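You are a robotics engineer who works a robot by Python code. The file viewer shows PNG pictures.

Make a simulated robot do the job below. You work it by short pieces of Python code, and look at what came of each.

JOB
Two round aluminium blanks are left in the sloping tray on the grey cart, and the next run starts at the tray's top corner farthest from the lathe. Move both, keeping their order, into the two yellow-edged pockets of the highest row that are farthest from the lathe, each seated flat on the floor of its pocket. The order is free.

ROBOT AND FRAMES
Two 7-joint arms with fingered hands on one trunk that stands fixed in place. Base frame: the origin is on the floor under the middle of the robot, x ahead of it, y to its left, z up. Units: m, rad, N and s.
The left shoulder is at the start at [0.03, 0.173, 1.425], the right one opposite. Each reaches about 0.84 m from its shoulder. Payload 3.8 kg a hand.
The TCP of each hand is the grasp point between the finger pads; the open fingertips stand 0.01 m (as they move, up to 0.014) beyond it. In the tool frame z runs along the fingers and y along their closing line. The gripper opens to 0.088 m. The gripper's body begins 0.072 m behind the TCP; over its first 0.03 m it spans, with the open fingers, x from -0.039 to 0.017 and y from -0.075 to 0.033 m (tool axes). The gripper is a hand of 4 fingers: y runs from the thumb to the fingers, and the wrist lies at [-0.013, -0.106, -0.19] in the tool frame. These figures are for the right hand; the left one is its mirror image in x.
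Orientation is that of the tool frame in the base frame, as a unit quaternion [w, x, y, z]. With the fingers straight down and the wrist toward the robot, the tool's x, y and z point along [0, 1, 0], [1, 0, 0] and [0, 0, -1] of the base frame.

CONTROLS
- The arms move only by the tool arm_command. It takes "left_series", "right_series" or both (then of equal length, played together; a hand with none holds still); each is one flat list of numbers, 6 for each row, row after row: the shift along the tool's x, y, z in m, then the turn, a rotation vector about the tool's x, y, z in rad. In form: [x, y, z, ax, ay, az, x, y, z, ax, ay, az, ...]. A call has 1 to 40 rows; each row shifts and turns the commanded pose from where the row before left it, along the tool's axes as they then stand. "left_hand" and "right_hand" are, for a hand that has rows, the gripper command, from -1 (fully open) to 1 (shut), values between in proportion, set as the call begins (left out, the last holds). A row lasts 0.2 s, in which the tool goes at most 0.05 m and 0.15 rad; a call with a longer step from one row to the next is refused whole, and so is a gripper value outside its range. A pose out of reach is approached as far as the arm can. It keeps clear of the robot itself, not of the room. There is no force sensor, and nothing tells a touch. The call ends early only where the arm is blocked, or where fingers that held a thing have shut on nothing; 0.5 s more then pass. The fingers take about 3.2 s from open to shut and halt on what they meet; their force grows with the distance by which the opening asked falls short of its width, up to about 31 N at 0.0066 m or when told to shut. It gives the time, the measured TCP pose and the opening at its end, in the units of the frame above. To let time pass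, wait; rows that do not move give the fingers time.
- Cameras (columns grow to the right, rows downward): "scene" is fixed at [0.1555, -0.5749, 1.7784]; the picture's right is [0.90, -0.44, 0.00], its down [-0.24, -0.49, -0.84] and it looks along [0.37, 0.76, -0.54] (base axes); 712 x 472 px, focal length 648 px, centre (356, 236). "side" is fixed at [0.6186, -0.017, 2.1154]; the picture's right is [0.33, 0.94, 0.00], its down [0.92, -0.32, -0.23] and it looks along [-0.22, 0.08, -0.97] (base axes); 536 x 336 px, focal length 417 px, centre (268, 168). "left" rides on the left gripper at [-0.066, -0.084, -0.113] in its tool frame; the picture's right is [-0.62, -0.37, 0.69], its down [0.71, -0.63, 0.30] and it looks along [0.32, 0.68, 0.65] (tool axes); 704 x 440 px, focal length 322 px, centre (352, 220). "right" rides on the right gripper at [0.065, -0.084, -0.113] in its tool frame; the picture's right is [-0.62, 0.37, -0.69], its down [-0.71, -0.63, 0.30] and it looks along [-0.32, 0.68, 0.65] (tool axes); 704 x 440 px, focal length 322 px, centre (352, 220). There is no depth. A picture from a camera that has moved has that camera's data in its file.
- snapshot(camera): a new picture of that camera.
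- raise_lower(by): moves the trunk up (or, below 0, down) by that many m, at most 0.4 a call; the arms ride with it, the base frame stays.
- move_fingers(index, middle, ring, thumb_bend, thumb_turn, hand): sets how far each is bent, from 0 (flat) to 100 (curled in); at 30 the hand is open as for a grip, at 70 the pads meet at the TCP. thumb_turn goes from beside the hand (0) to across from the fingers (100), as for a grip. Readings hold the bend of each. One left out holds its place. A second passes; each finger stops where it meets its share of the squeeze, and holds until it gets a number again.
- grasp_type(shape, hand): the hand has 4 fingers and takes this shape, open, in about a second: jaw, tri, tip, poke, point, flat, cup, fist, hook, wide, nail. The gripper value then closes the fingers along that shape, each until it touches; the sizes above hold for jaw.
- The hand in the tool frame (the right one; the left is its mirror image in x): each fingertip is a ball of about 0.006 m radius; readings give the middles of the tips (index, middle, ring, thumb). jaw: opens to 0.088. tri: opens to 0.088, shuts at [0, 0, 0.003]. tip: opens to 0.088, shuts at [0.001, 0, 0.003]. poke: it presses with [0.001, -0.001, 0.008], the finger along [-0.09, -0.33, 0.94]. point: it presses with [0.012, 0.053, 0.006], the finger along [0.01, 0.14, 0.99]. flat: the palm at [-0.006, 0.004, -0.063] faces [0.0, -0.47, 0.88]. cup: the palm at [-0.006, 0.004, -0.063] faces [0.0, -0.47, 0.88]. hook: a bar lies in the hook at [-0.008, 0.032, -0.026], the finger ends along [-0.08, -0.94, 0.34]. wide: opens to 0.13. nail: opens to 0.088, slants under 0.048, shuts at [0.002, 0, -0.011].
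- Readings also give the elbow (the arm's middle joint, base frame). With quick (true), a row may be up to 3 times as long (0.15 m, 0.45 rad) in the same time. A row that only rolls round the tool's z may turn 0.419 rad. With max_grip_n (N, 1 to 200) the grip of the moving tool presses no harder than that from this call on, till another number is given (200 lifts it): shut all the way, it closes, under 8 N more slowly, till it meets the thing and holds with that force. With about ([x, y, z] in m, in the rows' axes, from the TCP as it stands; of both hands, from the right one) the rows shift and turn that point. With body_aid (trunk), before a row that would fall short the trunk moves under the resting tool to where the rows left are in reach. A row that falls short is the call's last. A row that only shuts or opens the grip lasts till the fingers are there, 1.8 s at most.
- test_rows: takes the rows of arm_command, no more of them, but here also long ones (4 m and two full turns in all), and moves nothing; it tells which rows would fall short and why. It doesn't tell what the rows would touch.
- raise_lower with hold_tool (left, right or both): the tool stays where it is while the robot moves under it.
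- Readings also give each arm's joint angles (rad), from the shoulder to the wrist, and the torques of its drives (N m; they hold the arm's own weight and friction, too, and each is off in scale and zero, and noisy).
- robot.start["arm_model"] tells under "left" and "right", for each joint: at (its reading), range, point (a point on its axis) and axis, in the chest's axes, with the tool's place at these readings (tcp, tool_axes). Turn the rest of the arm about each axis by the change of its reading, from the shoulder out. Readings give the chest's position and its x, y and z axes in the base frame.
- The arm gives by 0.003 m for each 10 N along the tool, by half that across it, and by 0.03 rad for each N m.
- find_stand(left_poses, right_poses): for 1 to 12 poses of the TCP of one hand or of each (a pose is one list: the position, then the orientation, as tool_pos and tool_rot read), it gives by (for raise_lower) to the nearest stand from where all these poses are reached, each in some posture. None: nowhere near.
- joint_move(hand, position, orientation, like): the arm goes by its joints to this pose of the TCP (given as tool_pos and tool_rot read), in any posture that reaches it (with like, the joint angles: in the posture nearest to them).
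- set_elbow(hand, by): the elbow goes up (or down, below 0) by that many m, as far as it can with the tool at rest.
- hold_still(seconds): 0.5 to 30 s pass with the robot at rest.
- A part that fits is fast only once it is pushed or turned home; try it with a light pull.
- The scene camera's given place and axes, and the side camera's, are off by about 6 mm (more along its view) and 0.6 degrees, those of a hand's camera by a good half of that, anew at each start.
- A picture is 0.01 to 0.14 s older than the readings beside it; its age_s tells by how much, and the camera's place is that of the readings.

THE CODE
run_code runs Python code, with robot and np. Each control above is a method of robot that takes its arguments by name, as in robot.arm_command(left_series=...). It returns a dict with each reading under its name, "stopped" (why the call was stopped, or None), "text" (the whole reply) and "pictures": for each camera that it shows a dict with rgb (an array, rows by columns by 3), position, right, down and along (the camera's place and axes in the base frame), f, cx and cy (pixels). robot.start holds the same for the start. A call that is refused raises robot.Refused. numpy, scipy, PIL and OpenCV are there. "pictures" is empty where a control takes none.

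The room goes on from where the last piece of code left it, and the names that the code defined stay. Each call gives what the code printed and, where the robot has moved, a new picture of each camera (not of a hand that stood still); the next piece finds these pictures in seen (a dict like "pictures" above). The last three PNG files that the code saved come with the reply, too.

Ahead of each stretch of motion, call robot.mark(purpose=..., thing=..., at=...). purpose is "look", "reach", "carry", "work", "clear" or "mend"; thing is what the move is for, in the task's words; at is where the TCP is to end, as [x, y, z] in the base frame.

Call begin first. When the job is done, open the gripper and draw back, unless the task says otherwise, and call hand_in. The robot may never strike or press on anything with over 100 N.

Request:
begin()

```text
The code runs in /workdir/runs/start0.
t: 0.0
left_tool_pos: [0.4687, 0.2586, 1.5024]
left_tool_rot: [0.0, 0.707, 0.707, 0.0]
left_opening: 0.0876
left_shape: jaw
left_bend: [30.0, 30.0, 30.0, 30.0, 97.0]
left_fingertips: [[-0.0053, 0.0487, 0.0017], [0.0089, 0.0508, 0.0032], [0.0232, 0.0505, -0.0002], [0.0002, -0.0501, 0.0013]]
left_joint angles: [0.017, 0.0, 0.017, 1.817, -0.442, 0.696, 0.133]
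left_joint torques: [-2.06, -5.85, 3.27, -5.81, 0.01, -0.45, 0.0]
left_elbow: [0.065, 0.286, 1.7287]
right_tool_pos: [0.5836, -0.1868, 1.472]
right_tool_rot: [0.0, 0.707, 0.707, 0.0]
right_opening: 0.0875
right_shape: jaw
right_bend: [30.0, 30.0, 30.0, 30.0, 97.0]
right_fingertips: [[0.0049, 0.0486, 0.0015], [-0.0084, 0.0504, 0.0019], [-0.0224, 0.0504, -0.0005], [-0.0002, -0.0506, 0.0009]]
right_joint angles: [-0.141, 0.389, -0.023, 1.482, -0.548, 0.705, 0.325]
right_joint torques: [-2.37, -10.38, 2.98, -5.2, -0.05, -0.77, -0.01]
right_elbow: [0.1857, -0.2518, 1.7002]
trunk travel left (down, up): [-0.432, 0.158]
chest position: [0.0003, 0.0008, 1.4247]
chest axes: [[1.0, 0.0004, -0.0002], [-0.0004, 1.0, 0.0], [0.0002, 0.0, 1.0]]
at 0 s; pictures: scene, right, left, side
```

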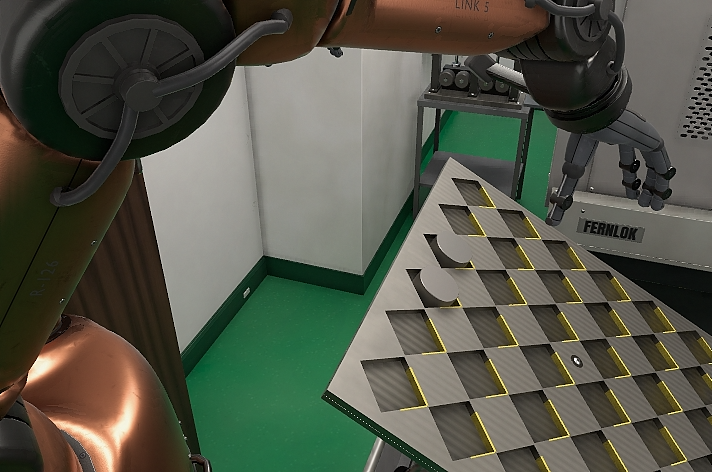

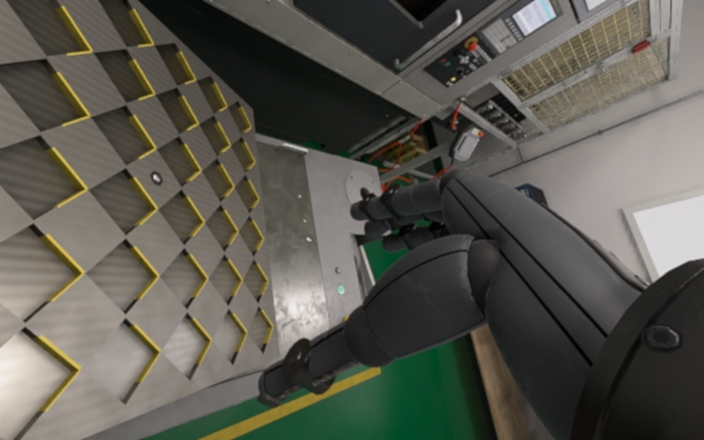

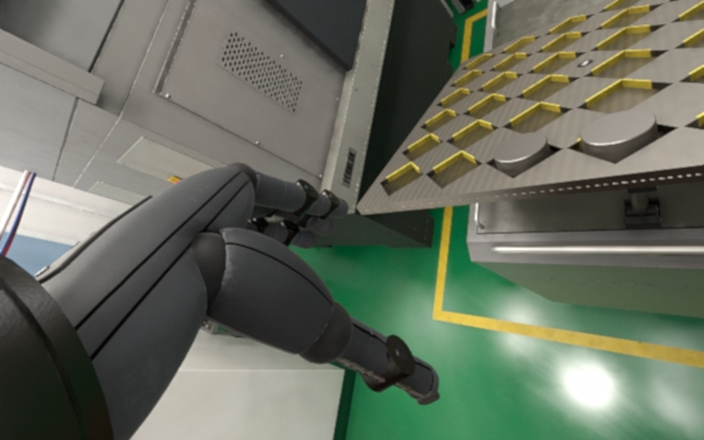

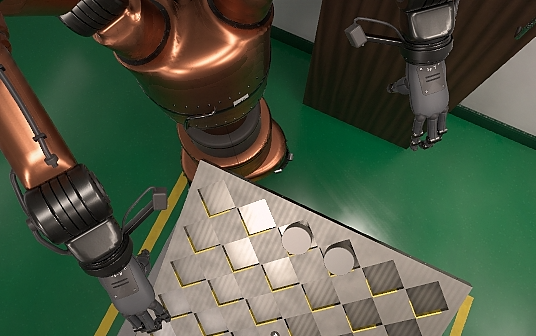

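```python
from PIL import Image
import cv2, pickle
P=robot.start['pictures']
for k,v in P.items():
    print(k,{a:(np.round(b,4) if a!='rgb' else b.shape) for a,b in v.items()})
    Image.fromarray(v['rgb']).save(f's_{k}.png')
def crop(p,box,s,name):
    im=Image.fromarray(p['rgb']).crop(box); im=im.resize((im.width*s,im.height*s),Image.BICUBIC); im.save(name)
crop(P['scene'],(310,140,712,472),3,'c1.png')
crop(P['side'],(140,140,490,336),4,'c2.png')
crop(P['left'],(340,0,704,240),4,'c3.png')
print(robot.start['arm_model'])
print(robot.start.keys())
```

```text
scene {'position': array([ 0.1555, -0.5749,  1.7784]), 'right': array([ 0.8984, -0.4393,  0.    ]), 'down': array([-0.2375, -0.4857, -0.8412]), 'along': array([ 0.3695,  0.7557, -0.5407]), 'f': np.float64(648.4), 'cx': np.float64(356.0), 'cy': np.float64(236.0), 'age_s': np.float64(0.107), 'rgb': (472, 712, 3)}
right {'position': array([ 0.499 , -0.1225,  1.5855]), 'right': array([ 0.3676, -0.6204,  0.6928]), 'down': array([-0.6295, -0.7143, -0.3056]), 'along': array([ 0.6845, -0.3238, -0.6532]), 'f': np.float64(322.1), 'cx': np.float64(352.0), 'cy': np.float64(220.0), 'age_s': np.float64(0.039), 'rgb': (440, 704, 3)}
left {'position': array([0.3864, 0.1931, 1.6148]), 'right': array([-0.3684, -0.6198, -0.6929]), 'down': array([-0.63  ,  0.7145, -0.3041]), 'along': array([ 0.6836,  0.3245, -0.6537]), 'f': np.float64(322.1), 'cx': np.float64(352.0), 'cy': np.float64(220.0), 'age_s': np.float64(0.028), 'rgb': (440, 704, 3)}
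side {'position': array([ 0.6186, -0.017 ,  2.1154]), 'right': array([0.327, 0.945, 0.   ]), 'down': array([ 0.9192, -0.3181, -0.232 ]), 'along': array([-0.2193,  0.0759, -0.9727]), 'f': np.float64(417.1), 'cx': np.float64(268.0), 'cy': np.float64(168.0), 'age_s': np.float64(0.106), 'rgb': (336, 536, 3)}
{'left': {'at': [0.01728, 0.0007, 0.01763, 1.81706, -0.44157, 0.69708, 0.1323], 'range': [[-2.25147, 2.25147], [-1.46608, 2.05949], [-2.56563, 2.56563], [0.03491, 2.56563], [-2.86234, 2.86234], [-2.00713, 2.00713], [-3.00197, 3.00197]], 'point': [[0.0297, 0.1192, -0.1483], [0.0296, 0.1734, 0.0003], [0.0297, 0.2066, 0.0911], [0.0653, 0.2839, 0.3031], [0.1663, 0.2877, 0.3136], [0.3625, 0.2707, 0.2672], [0.4047, 0.2707, 0.2113]], 'axis': [[-0.0002, 0.3429, 0.9394], [-0.0171, 0.9392, -0.3428], [-0.0005, -0.3429, -0.9394], [0.0006, 0.9394, -0.3429], [-0.9697, 0.0843, 0.2292], [0.1049, 0.9913, 0.0794], [-0.602, -0.0002, 0.7985]], 'slides': [False, False, False, False, False, False, False], 'tcp': [0.4685, 0.2581, 0.0774], 'tool_axes': [[-0.0004, 1.0, 0.0], [1.0, 0.0004, 0.0002], [0.0002, 0.0, -1.0]]}, 'right': {'at': [-0.14067, 0.38938, -0.02199, 1.48144, -0.54821, 0.70459, 0.32428], 'range': [[-2.25147, 2.25147], [-1.46608, 2.05949], [-2.56563, 2.56563], [0.03491, 2.56563], [-2.86234, 2.86234], [-2.00713, 2.00713], [-3.00197, 3.00197]], 'point': [[0.0297, -0.1192, -0.1483], [0.0296, -0.1735, 0.0003], [0.066, -0.1993, 0.0861], [0.1834, -0.2514, 0.275], [0.2841, -0.2419, 0.2847], [0.4761, -0.2001, 0.2364], [0.5182, -0.2001, 0.1805]], 'axis': [[0.0002, 0.3429, -0.9394], [-0.1402, 0.9301, 0.3395], [0.3756, -0.2673, 0.8874], [-0.12, 0.9354, 0.3326], [0.9489, 0.2066, -0.2387], [-0.2546, 0.9479, -0.1917], [0.602, 0.0003, -0.7985]], 'slides': [False, False, False, False, False, False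, False], 'tcp': [0.5821, -0.1875, 0.0466], 'tool_axes': [[-0.0003, 1.0, 0.0001], [1.0, 0.0003, 0.0003], [0.0003, 0.0001, -1.0]]}}
dict_keys(['stopped', 'text', 't', 'left_tool_pos', 'left_tool_rot', 'left_opening', 'left_shape', 'left_bend', 'left_fingertips', 'left_joint angles', 'left_joint torques', 'left_elbow', 'right_tool_pos', 'right_tool_rot', 'right_opening', 'right_shape', 'right_bend', 'right_fingertips', 'right_joint angles', 'right_joint torques', 'right_elbow', 'trunk travel left (down, up)', 'chest position', 'chest axes', 'pictures', 'arm_model'])
at 0 s; pictures: c1.png, c2.png, c3.png
```

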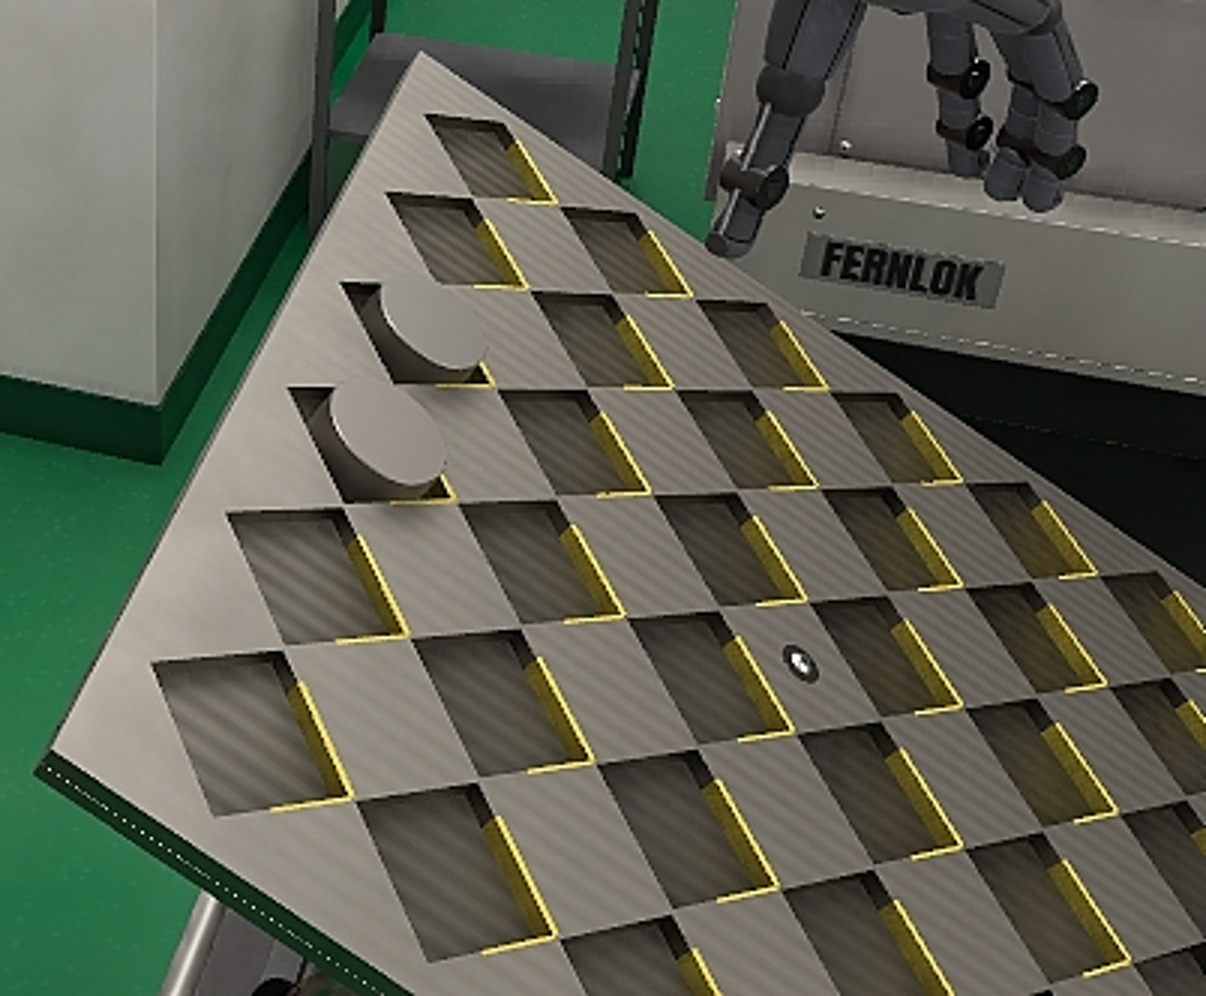

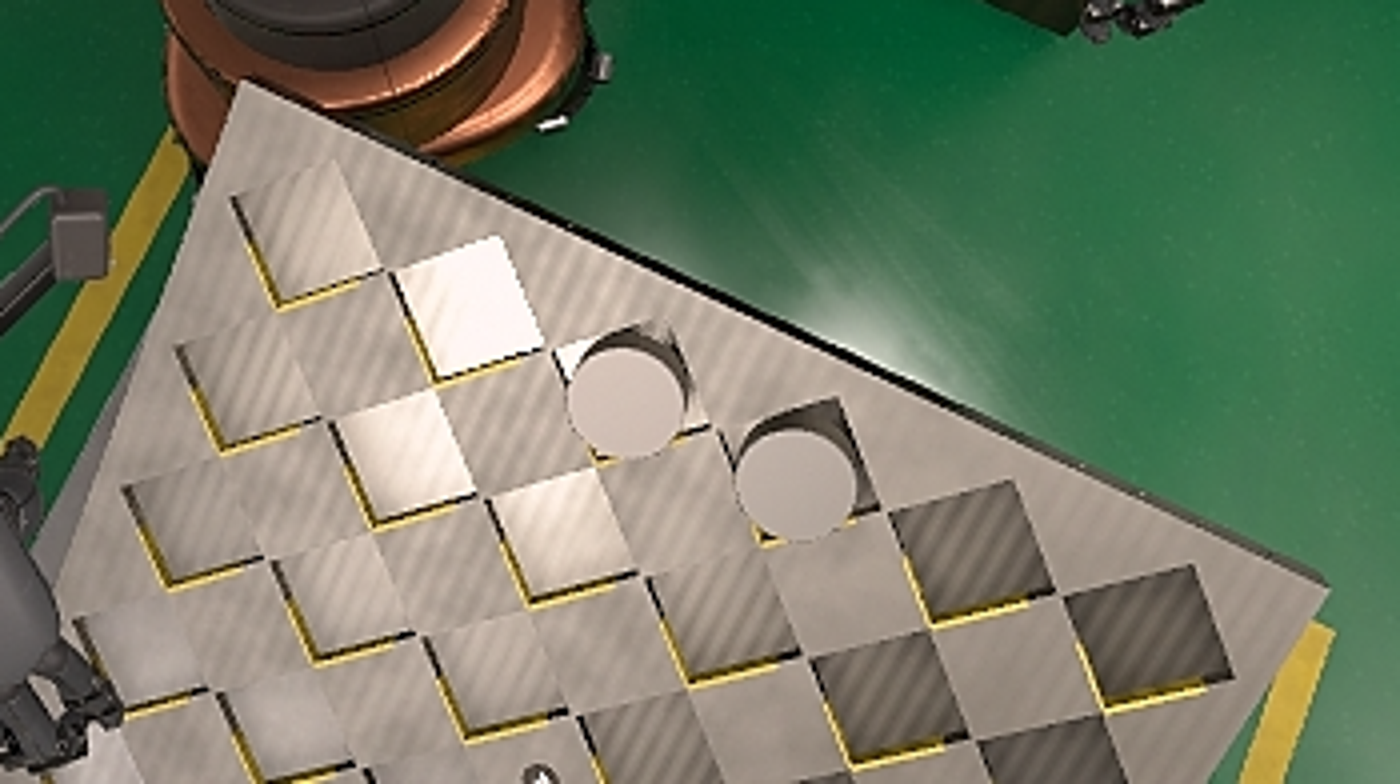

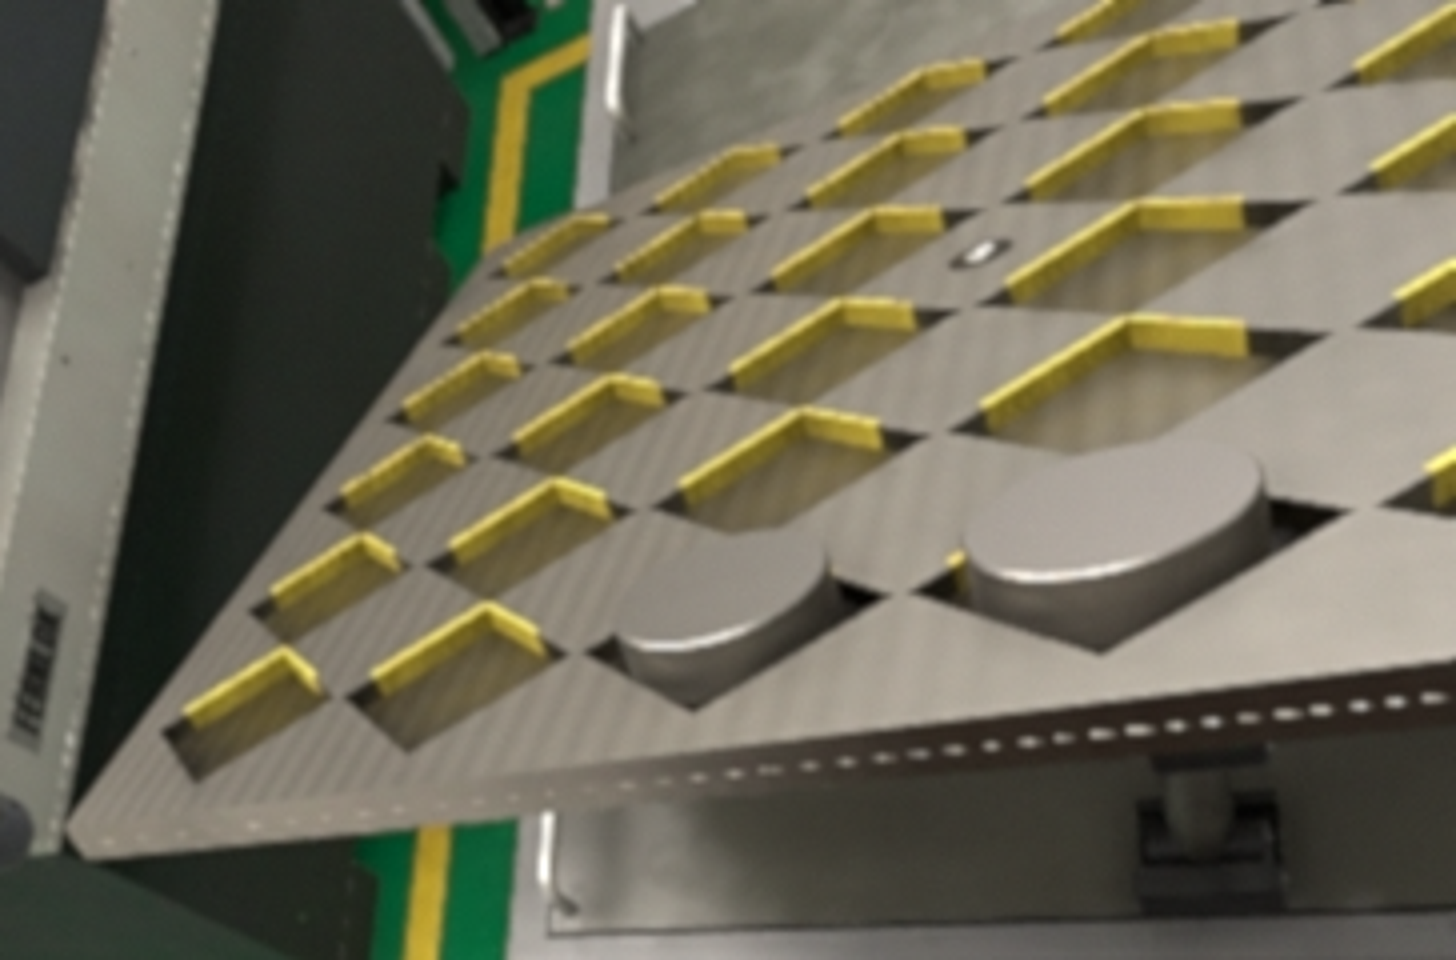

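```python
from scipy.optimize import least_squares
from scipy.spatial.transform import Rotation as Rot
def cam(p): return dict(pos=np.array(p['position'],float),R=np.array([p['right'],p['down'],p['along']],float),f=float(p['f']),c=np.array([p['cx'],p['cy']],float))
def proj(c,X):
    q=(np.atleast_2d(X)-c['pos'])@c['R'].T
    return q[:,:2]/q[:,2:]*c['f']+c['c']
def ray(c,uv):
    d=np.array([(uv[0]-c['c'][0])/c['f'],(uv[1]-c['c'][1])/c['f'],1])@c['R']; return d/np.linalg.norm(d)
def tri(obs):
    A=np.zeros((3,3));b=np.zeros(3)
    for c,uv in obs:
        d=ray(c,uv);M=np.eye(3)-np.outer(d,d);A+=M;b+=M@c['pos']
    X=np.linalg.solve(A,b);return X,[np.round(proj(c,X)[0]-uv,1) for c,uv in obs]
C={k:cam(v) for k,v in P.items()}
# continuous pixel coords (pixel edges at integers)
sc=lambda x,y:(310+x/3,140+y/3); sd=lambda x,y:(140+x/4,140+y/4); lf=lambda x,y:(340+x/4,y/4)
O={'scene':{(0,0,'T'):sc(153,663),(0,0,'L'):sc(283,651),(0,0,'B'):sc(353,797),(0,0,'A'):sc(214,816),
(1,0,'T'):sc(227,513),(1,0,'L'):sc(344,508),(1,0,'B'):sc(409,637),(1,0,'A'):sc(286,645),
(2,0,'T'):sc(288,388),(2,0,'B'):sc(456,501),(2,0,'A'):sc(343,502),(3,0,'T'):sc(341,283),(3,0,'B'):sc(494,386),(3,0,'A'):sc(394,384),
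(4,0,'T'):sc(387,193),(4,0,'L'):sc(472,198),(4,0,'B'):sc(527,289),(5,0,'T'):sc(425,114),(5,0,'L'):sc(503,122),(5,0,'B'):sc(556,203),
(0,1,'T'):sc(357,801),(0,1,'L'):sc(481,783),(0,1,'B'):sc(556,936),(0,1,'A'):sc(428,962),(1,1,'T'):sc(412,639),(1,1,'L'):sc(523,630),(1,1,'B'):sc(593,763),(2,1,'T'):sc(459,504),(2,1,'B'):sc(624,617),
(1,2,'T'):sc(597,766),(1,2,'B'):sc(778,888),(1,3,'T'):sc(783,890),(2,3,'B'):sc(962,848),(2,4,'B'):sc(1130,962),(5,3,'B'):sc(961,481),(5,4,'B'):sc(1095,575),(4,4,'B'):sc(1105,686)},
'side':{(0,0,'T'):sd(335,160),(0,0,'L'):sd(384,270),(0,0,'B'):sd(279,309),(0,0,'A'):sd(231,197),
(1,0,'T'):sd(498,236),(1,0,'L'):sd(543,348),(1,0,'B'):sd(437,385),(1,0,'A'):sd(390,271),
(2,0,'L'):sd(709,427),(2,0,'B'):sd(597,464),(2,0,'A'):sd(553,350),(3,0,'T'):sd(838,397),(3,0,'L'):sd(880,510),(3,0,'B'):sd(763,546),(3,0,'A'):sd(720,431),
(4,0,'T'):sd(1013,479),(4,0,'L'):sd(1055,593),(4,0,'B'):sd(933,627),(4,0,'A'):sd(889,513),(5,0,'T'):sd(1194,565),(5,0,'L'):sd(1234,680),(5,0,'B'):sd(1108,711),(5,0,'A'):sd(1065,597),
(0,1,'B'):sd(223,452),(0,1,'A'):sd(175,346),(0,2,'B'):sd(170,588),(0,2,'A'):sd(123,486),(1,1,'B'):sd(376,529),(1,2,'B'):sd(318,665),(2,1,'B'):sd(532,606),(2,2,'B'):sd(470,742),(3,1,'B'):sd(692,686),(4,1,'B'):sd(856,766)},
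'left':{(5,0,'T'):lf(197,782),(5,0,'L'):lf(161,735),(5,0,'B'):lf(285,648),(4,0,'T'):lf(408,752),(4,0,'L'):lf(345,698),(4,0,'B'):lf(490,601),(4,0,'A'):lf(567,655),
(3,0,'T'):lf(693,712),(3,0,'L'):lf(586,652),(3,0,'A'):lf(890,596),(2,0,'T'):lf(1102,654),(2,0,'L'):lf(912,592),(2,0,'A'):lf(1350,512),
(2,1,'B'):lf(1128,315),(2,1,'L'):lf(950,432),(2,1,'A'):lf(1328,335),(3,1,'B'):lf(802,408),(3,1,'L'):lf(655,508),(3,1,'A'):lf(928,436),(4,1,'B'):lf(558,478),(5,1,'B'):lf(364,533),(2,2,'B'):lf(1137,198),(3,2,'B'):lf(840,298),(4,2,'B'):lf(614,376),(5,2,'B'):lf(430,436)}}
for key in O['scene']:
    ob=[(C[k],np.array(O[k][key])) for k in O if key in O[k]]
    if len(ob)>1:
        X,e=tri(ob);print(key,np.round(X,4),e)
crop(P['right'],(0,0,300,440),3,'c1.png')
```

```text
(0, 0, 'T') [ 0.4144 -0.05    1.2215] [array([-3.3, -0.8]), array([-0.6,  1.8])]
(0, 0, 'L') [ 0.4778 -0.0449  1.1979] [array([-4.2, -0.9]), array([-0.8,  2.3])]
(0, 0, 'B') [ 0.4754 -0.1088  1.172 ] [array([-4.5, -1. ]), array([-0.9,  2.3])]
(0, 0, 'A') [ 0.4098 -0.1125  1.1961] [array([-3.7, -0.9]), array([-0.6,  1.9])]
(1, 0, 'T') [0.4846 0.0197 1.2239] [array([-4. , -0.9]), array([-0.7,  2.4])]
(1, 0, 'L') [0.548  0.0231 1.2016] [array([-4.5, -0.9]), array([-0.9,  2.8])]
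(1, 0, 'B') [ 0.546  -0.0387  1.1732] [array([-5.1, -1. ]), array([-1.1,  2.9])]
(1, 0, 'A') [ 0.48   -0.0424  1.1985] [array([-4.6, -1. ]), array([-0.9,  2.6])]
(2, 0, 'T') [0.557  0.0881 1.2217] [array([-2.6,  1.4]), array([-3. , -3.2])]
(2, 0, 'B') [0.6165 0.0304 1.1763] [array([-5.2, -0.9]), array([-1.2,  3.3])]
(2, 0, 'A') [0.5495 0.0277 1.2002] [array([-5. , -0.3]), array([-1.2,  2.3]), array([-2.5, -0.9])]
(3, 0, 'T') [0.6252 0.1605 1.2244] [array([-5.3, -0. ]), array([-0.9,  3. ]), array([-1.1, -1.5])]
(3, 0, 'B') [0.6872 0.1007 1.1779] [array([-5. , -0.8]), array([-1.2,  3.5])]
(3, 0, 'A') [0.6209 0.098  1.2003] [array([-5.3, -0.1]), array([-1.2,  2.8]), array([-1.6, -1.1])]
(4, 0, 'T') [0.6958 0.2304 1.2252] [array([-5.9, -0. ]), array([-0.7,  3.8]), array([-0.5, -1.5])]
(4, 0, 'L') [0.7588 0.2351 1.2022] [array([-6.1,  0.6]), array([-0.6,  3.7]), array([-0.8, -1.9])]
(4, 0, 'B') [0.7566 0.1709 1.1775] [array([-5.7, -0. ]), array([-1.6,  3.7]), array([-1.2, -0.6])]
(5, 0, 'T') [0.7664 0.3009 1.2261] [array([-5.9,  0.1]), array([-0.7,  4.1]), array([-0.6, -1.5])]
(5, 0, 'L') [0.83   0.3067 1.2015] [array([-6.1,  0.9]), array([-0.1,  3.9]), array([-0.5, -2.1])]
(5, 0, 'B') [0.8276 0.2423 1.1784] [array([-6. ,  0.1]), array([-1.4,  4.3]), array([-0.8, -0.8])]
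(0, 1, 'B') [ 0.5373 -0.1704  1.121 ] [array([-5.7, -1.1]), array([-1.3,  2.8])]
(0, 1, 'A') [ 0.4718 -0.1744  1.1455] [array([-4.6, -1. ]), array([-0.9,  2.2])]
(1, 1, 'B') [ 0.6086 -0.0998  1.1219] [array([-5.7, -1. ]), array([-1.3,  3.1])]
(2, 1, 'B') [ 0.6774 -0.0311  1.126 ] [array([-6.1, -0.7]), array([-2.4,  3.2]), array([-2.3,  0.5])]
(1, 2, 'B') [ 0.6718 -0.1618  1.0711] [array([-6.5, -1. ]), array([-1.7,  3.4])]
at 0 s; pictures: c1.png
```

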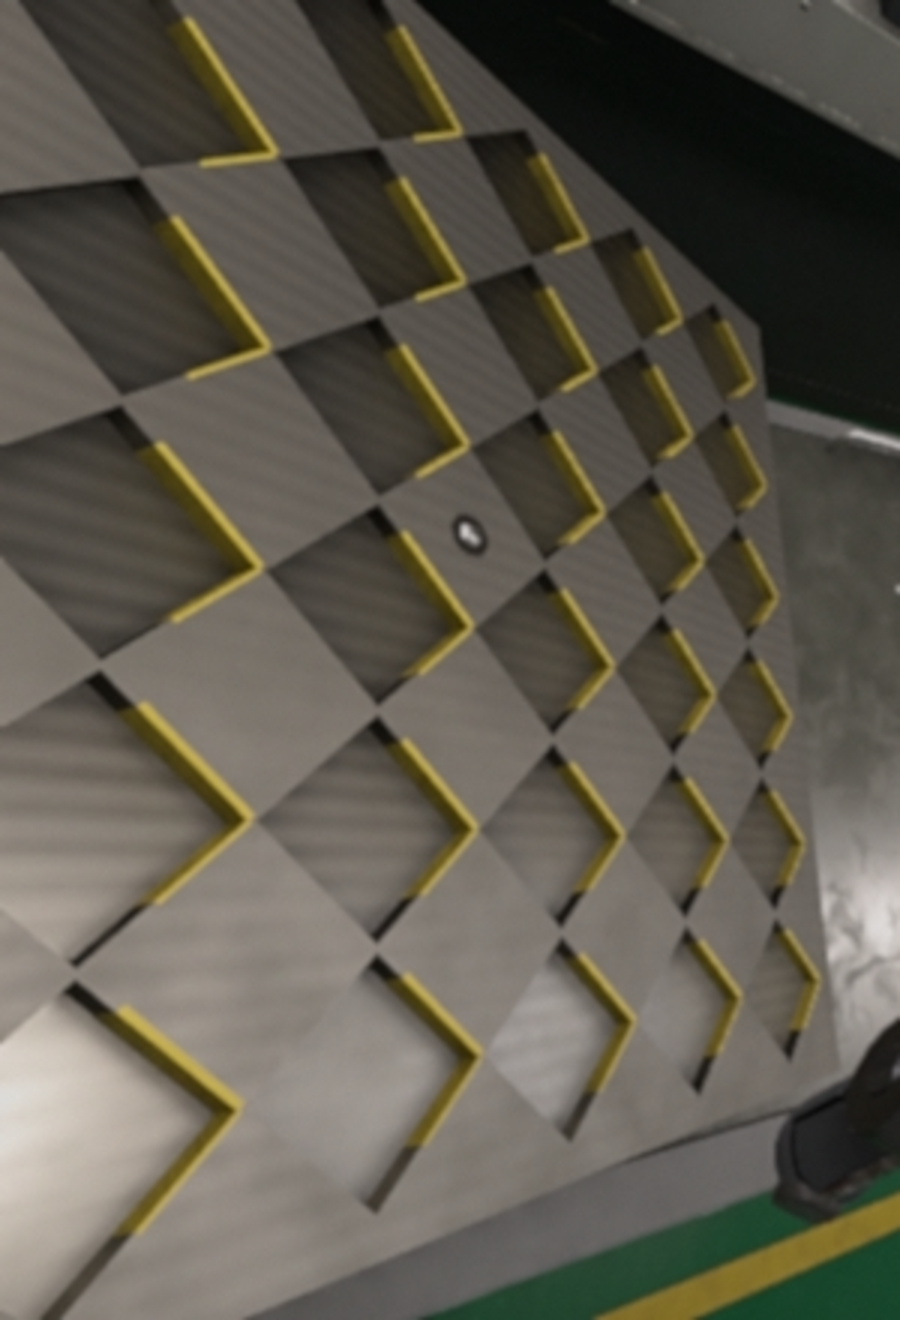

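```python
rt=lambda x,y:(x/3,y/3)
O['right']={(2,2,'B'):rt(474,627),(2,2,'T'):rt(268,571),(2,2,'L'):rt(377,506),(2,2,'A'):rt(378,706),(3,2,'B'):rt(470,445),(3,2,'T'):rt(274,352),(3,2,'L'):rt(379,317),(3,2,'A'):rt(378,495),
(1,2,'B'):rt(478,828),(1,2,'T'):rt(258,822),(1,2,'L'):rt(377,717),(1,2,'A'):rt(375,942),(0,2,'B'):rt(483,1056),(0,2,'L'):rt(376,955),(0,2,'A'):rt(374,1214),(0,1,'B'):rt(243,1107),(0,1,'L'):rt(73,981),
(1,1,'B'):rt(254,820),(1,1,'L'):rt(98,671),(1,1,'A'):rt(74,967),(2,1,'B'):rt(263,567),(2,1,'L'):rt(120,406),(2,1,'A'):rt(100,659),(3,1,'B'):rt(271,349),(3,1,'L'):rt(139,178),(3,1,'A'):rt(121,395),
(4,1,'B'):rt(278,156),(4,2,'B'):rt(466,284),(4,2,'L'):rt(380,148),(5,2,'B'):rt(463,134),(5,3,'B'):rt(588,241),(5,3,'L'):rt(526,130),(5,4,'B'):rt(682,321),(5,4,'L'):rt(634,229),(5,5,'B'):rt(755,386),(5,5,'L'):rt(715,304),
(2,3,'B'):rt(614,664),(2,3,'L'):rt(546,571),(2,3,'A'):rt(553,733),(2,4,'B'):rt(716,694),(2,5,'B'):rt(793,716),(0,3,'B'):rt(636,1021),(0,3,'L'):rt(561,938),(0,3,'A'):rt(570,1141),(0,4,'B'):rt(742,996),(0,4,'A'):rt(698,1094),(0,5,'B'):rt(820,978),(0,5,'A'):rt(790,1060)}
off={'T':(0,-1),'B':(0,1),'L':(1,0),'A':(-1,0)}
def trayaxes(yaw,tilt,roll=0):
    u=np.array([np.cos(yaw),np.sin(yaw),0]);h=np.array([np.sin(yaw),-np.cos(yaw),0])
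    v=h*np.cos(tilt)+np.array([0,0,-np.sin(tilt)]);n=np.cross(v,u)
    R=Rot.from_rotvec(v*roll).as_matrix()
    return R@u,v,R@n
def adj(c,x):
    return dict(pos=c['pos']+x[:3]@c['R'],R=Rot.from_rotvec(x[3:6]).as_matrix()@c['R'],f=c['f'],c=c['c'])
names=['scene','side','left','right']
sig={'scene':np.array([.004,.004,.007,.007,.007,.007]),'side':np.array([.004,.004,.007,.007,.007,.007]),'left':np.array([.0022,.0022,.004,.004,.004,.004]),'right':np.array([.0022,.0022,.004,.004,.004,.004])}
def res(x,ret=False):
    o=x[:3];u,v,n=trayaxes(x[3],x[4]);pu,pv,d=x[5:8];r=[];out={}
    for i,k in enumerate(names):
        e=x[8+6*i:14+6*i];c=adj(C[k],e)
        X=np.array([o+u*(a*pu+off[t][0]*d)+v*(b*pv+off[t][1]*d) for (a,b,t) in O[k]])
        rr=proj(c,X)-np.array(list(O[k].values()));out[k]=rr
        r+=list(rr.ravel()/0.5)+list(e/sig[k])
    return out if ret else np.array(r)
x0=np.r_[0.444,-0.079,1.197,np.pi/4,0.52,.1,.1,.047,np.zeros(24)]
s=least_squares(res,x0,loss='soft_l1');x=s.x
cov=np.linalg.inv(s.jac.T@s.jac)
print(np.round(x[:8],4),np.degrees(x[3:5]),np.round(np.sqrt(np.diag(cov))[:8],4));print(np.round(x[8:].reshape(4,6),4))
for k,rr in res(x,True).items(): print(k,np.sqrt((rr**2).mean()),np.abs(rr).max())
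CA={k:adj(C[k],x[8+6*i:14+6*i]) for i,k in enumerate(names)}
crop(P['scene'],(395,220,485,320),12,'c1.png')
crop(P['side'],(270,210,370,285),12,'c2.png')
crop(P['left'],(480,95,690,190),7,'c3.png')
```

```text
[ 0.4365 -0.078   1.2035  0.783   0.5059  0.0988  0.0986  0.0476] [44.86050947 28.98625836] [0.0024 0.0023 0.0042 0.003  0.0032 0.0008 0.0009 0.0004]
[[-0.0044  0.0004  0.0189  0.0001  0.0087  0.002 ]
 [ 0.0046  0.0011 -0.0012 -0.0045  0.0083 -0.0107]
 [ 0.0004  0.0005 -0.0012  0.0024 -0.0039 -0.0006]
 [ 0.0023  0.0005  0.0021  0.0011 -0.0014  0.003 ]]
scene 0.3872038194080991 1.020140178122972
side 0.3799318309537297 0.8618423684633285
left 0.6772569926664547 1.6722044376827228
right 0.7881236851966137 2.6314230330328883
at 0 s; pictures: c1.png, c2.png, c3.png
```

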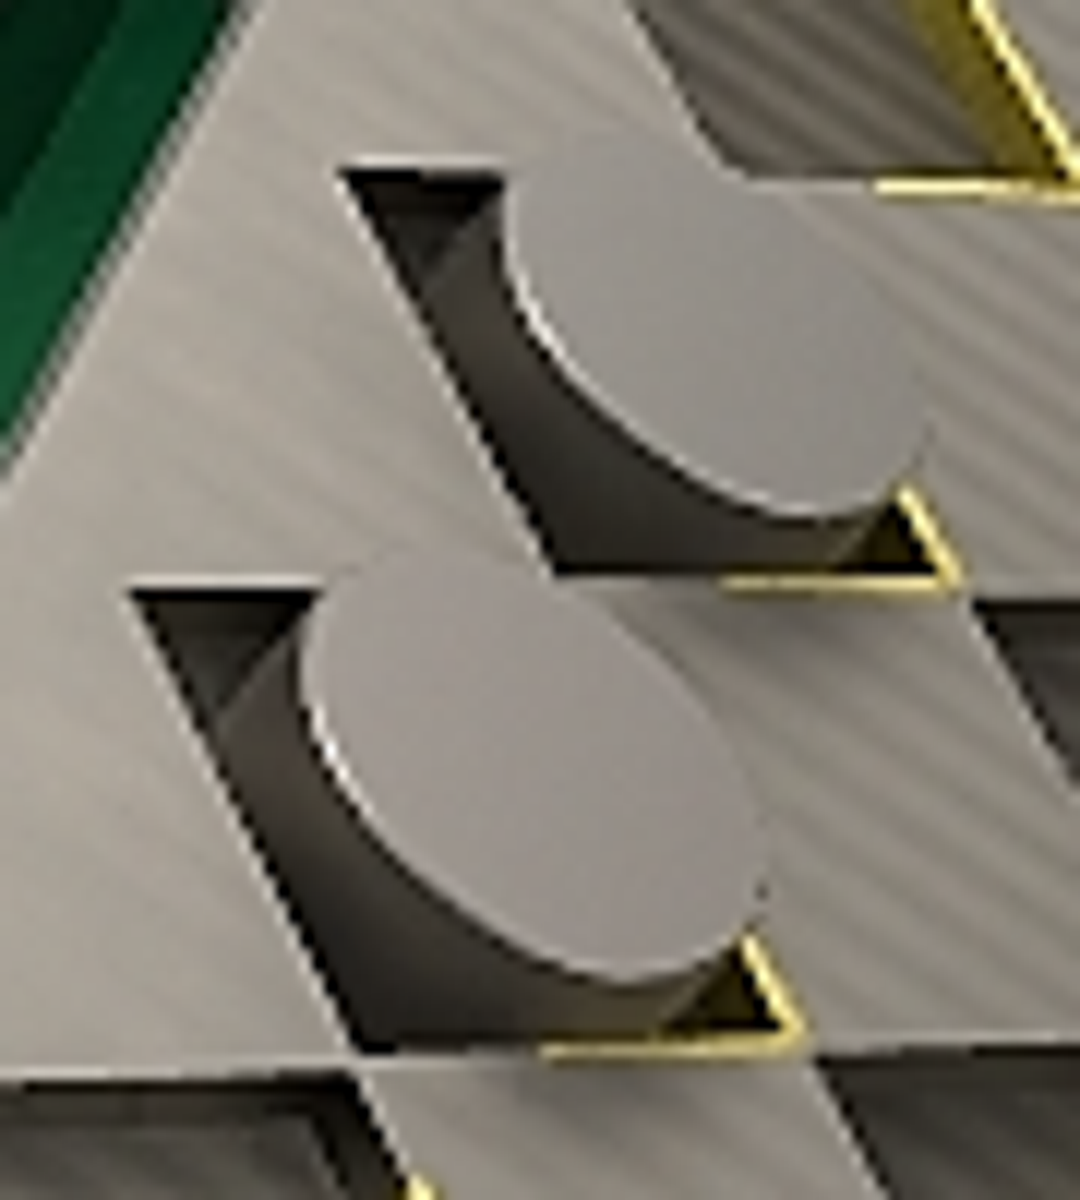

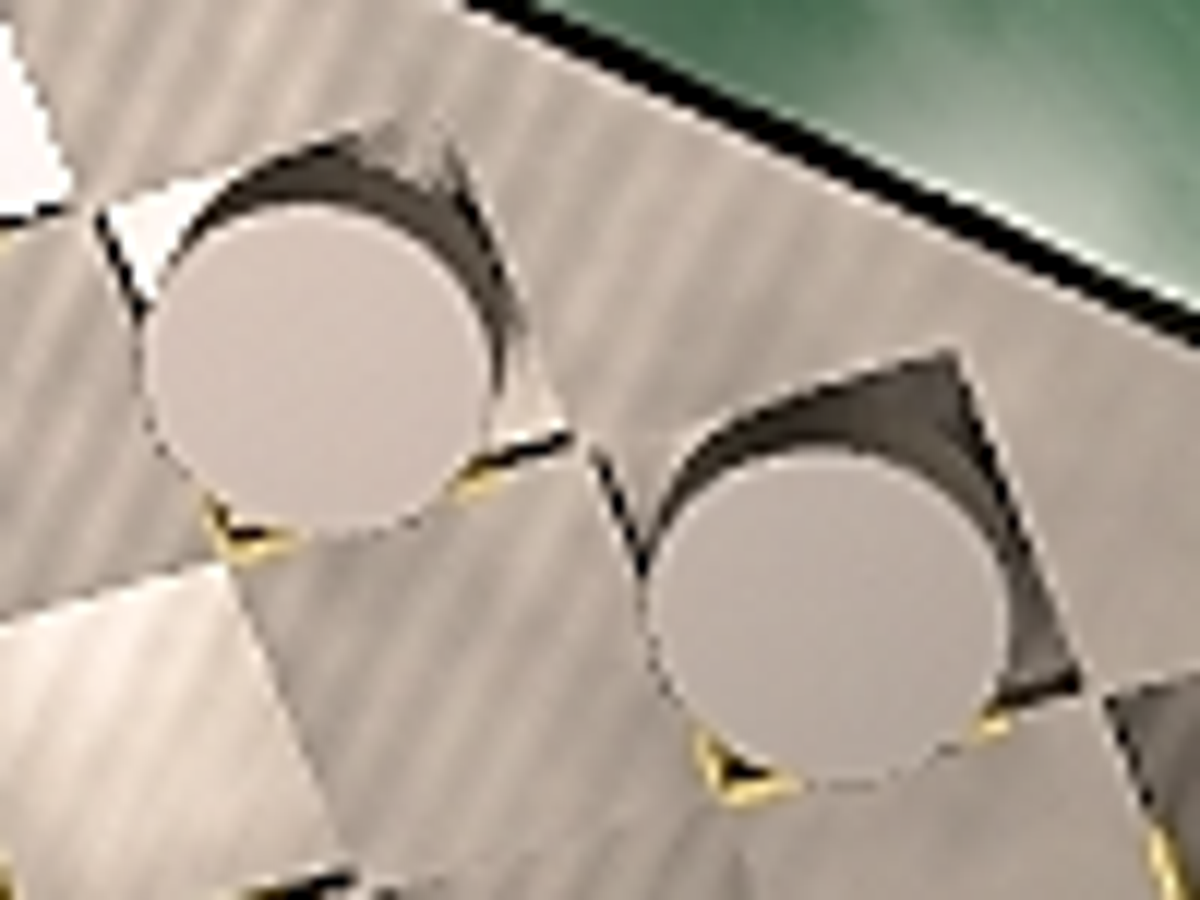

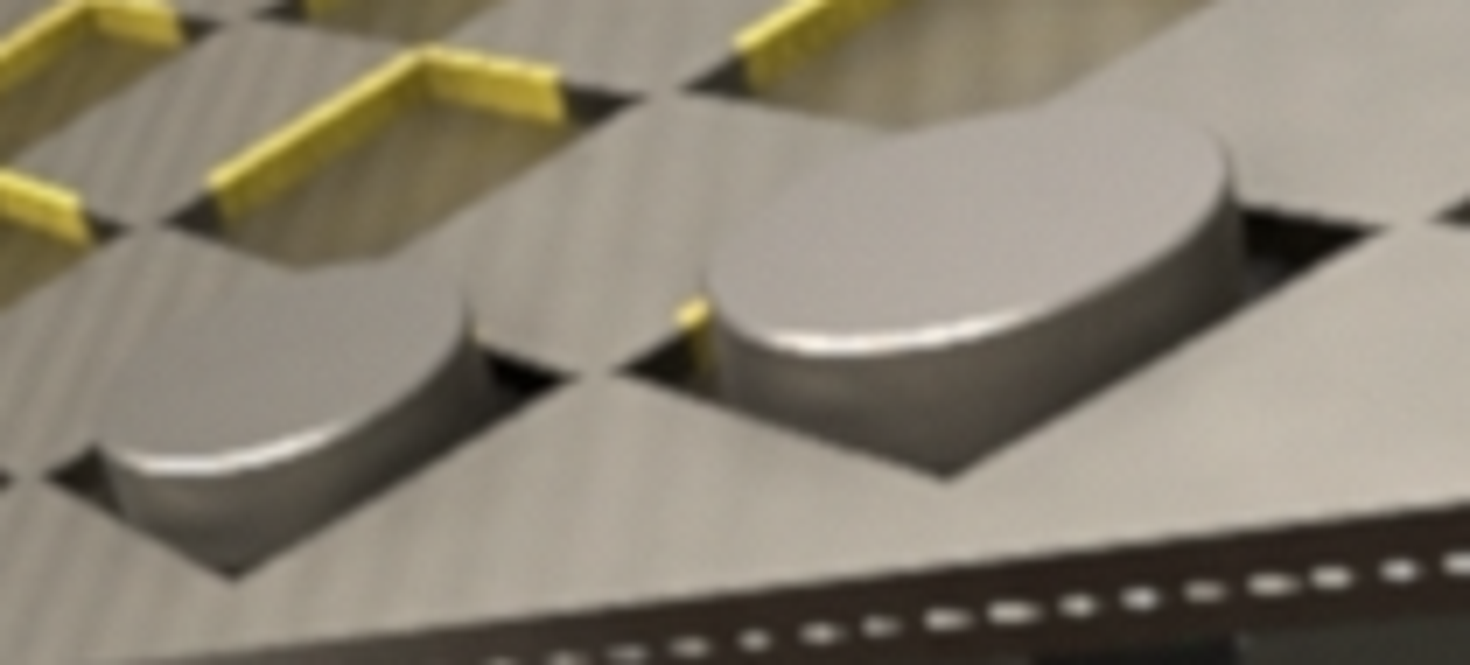

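```python
o=x[:3].copy();U,V,N=trayaxes(x[3],x[4]);pu,pv,dd=x[5:8]
print(U,V,N)
s2=lambda L:[(395+a/12,220+b/12) for a,b in L]; d2=lambda L:[(270+a/12,210+b/12) for a,b in L]; l2=lambda L:[(480+a/7,95+b/7) for a,b in L]
BE={2:{'scene':s2([(298,660),(310,740),(360,825),(450,912),(540,962),(630,982),(710,958),(765,890),(680,670),(560,585),(340,580)]),
 'side':d2([(145,350),(175,275),(230,222),(310,200),(400,225),(465,290),(492,380),(470,460),(410,522),(330,540),(160,445)]),
 'left':l2([(708,275),(750,325),(850,350),(1000,328),(1120,272),(1200,210),(1228,160),(900,135),(1040,105)])},
3:{'scene':s2([(503,210),(520,300),(580,385),(680,470),(800,515),(880,495),(930,430),(740,180)]),
 'side':d2([(647,600),(675,520),(740,462),(820,443),(910,468),(980,535),(1010,620),(995,700),(940,760),(850,788),(665,695)]),
 'left':l2([(100,435),(180,470),(300,445),(400,385),(462,320),(300,270),(380,257)])}}
def circ(cx,cy,h,r,n=360):
    t=np.linspace(0,2*np.pi,n);return o+np.outer(cx+r*np.cos(t),U)+np.outer(cy+r*np.sin(t),V)+h*N
def cdist(c,pts,cx,cy,h,r):
    out=[]
    for uv in pts:
        d=ray(c,uv);t=((o+h*N-c['pos'])@N)/(d@N);X=c['pos']+t*d-o
        q=np.array([X@U-cx,X@V-cy]);rr=np.linalg.norm(q);out.append(rr-r)
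    return out
for b in BE:
    f=lambda p:np.concatenate([cdist(CA[k],BE[b][k],*p) for k in BE[b]])*1000
    r=least_squares(f,[b*pu,0,0.015,0.03]);print(b,np.round(r.x-[b*pu,0,0,0],4),np.round(r.fun,1))
def overlay(p,c,lines,box,sc_,name,pts=()):
    im=np.array(Image.fromarray(p['rgb']).crop(box).resize(((box[2]-box[0])*sc_,(box[3]-box[1])*sc_),Image.BICUBIC))
    for L,col in lines:
        q=(proj(c,L)-box[:2])*sc_-0.5
        cv2.polylines(im,[np.round(q*16).astype(np.int32)],False,col,1,cv2.LINE_AA,4)
    for X,r,col in pts:
        q=(proj(c,X)[0]-box[:2])*sc_-0.5; z=(X-c['pos'])@c['R'][2]
        cv2.circle(im,tuple(np.round(q*16).astype(int).tolist()),int(r/z*c['f']*sc_*16),col,1,cv2.LINE_AA,4)
    Image.fromarray(im).save(name)
def pocket(a,b,h=0,d=None):
    d=d or dd
    return np.array([o+U*(a*pu+off[t][0]*d)+V*(b*pv+off[t][1]*d)+h*N for t in 'TLBAT'])
def q2R(q): return Rot.from_quat([q[1],q[2],q[3],q[0]]).as_matrix()
def R2q(R): q=Rot.from_matrix(R).as_quat();return [q[3],q[0],q[1],q[2]]
def tips(r,h): return np.array(r[h+'_tool_pos'])+np.array(r[h+'_fingertips'])@q2R(r[h+'_tool_rot']).T
TP=[(t,0.006,(255,0,0)) for h in('left','right') for t in tips(robot.start,h)]
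L=[(pocket(a,b),(255,0,0)) for a in range(6) for b in range(6)]+[(pocket(a,b,-0.012),(0,255,255)) for a in range(6) for b in range(6)]
overlay(P['scene'],CA['scene'],L,(500,130,712,330),6,'c1.png',TP)
overlay(P['side'],CA['side'],[],(100,50,480,336),4,'c2.png',TP)
overlay(P['left'],CA['left'],L,(440,20,704,200),5,'c3.png',TP)
```

```text
[0.70882618 0.70538319 0.        ] [ 0.61702404 -0.62003575 -0.48459984] [ 0.34182858 -0.34349706  0.87473596]
2 [-0.0006  0.0027  0.0134  0.032 ] [ 1.3  2.2  2.1  1.6  0.9 -0.  -1.6 -0.7  1.2  0.2 -0.1 -1.2 -2.  -1.1
 -0.   0.1 -0.4 -0.5 -0.6  0.4  0.4  0.6 -0.5 -1.6  0.6  0.7 -1.7 -1.7
 -0.3  1.   0.9]
3 [-0.0005  0.0027  0.0136  0.032 ] [ 0.8  1.3  0.9  0.9  0.1 -1.8 -0.4 -1.2 -0.4 -0.7  0.   0.6  0.1 -0.8
 -0.6  0.1  0.4  0.7  1.2  0.1  1.1 -0.  -2.8 -1.   0.5  1. ]
at 0 s; pictures: c1.png, c2.png, c3.png
```

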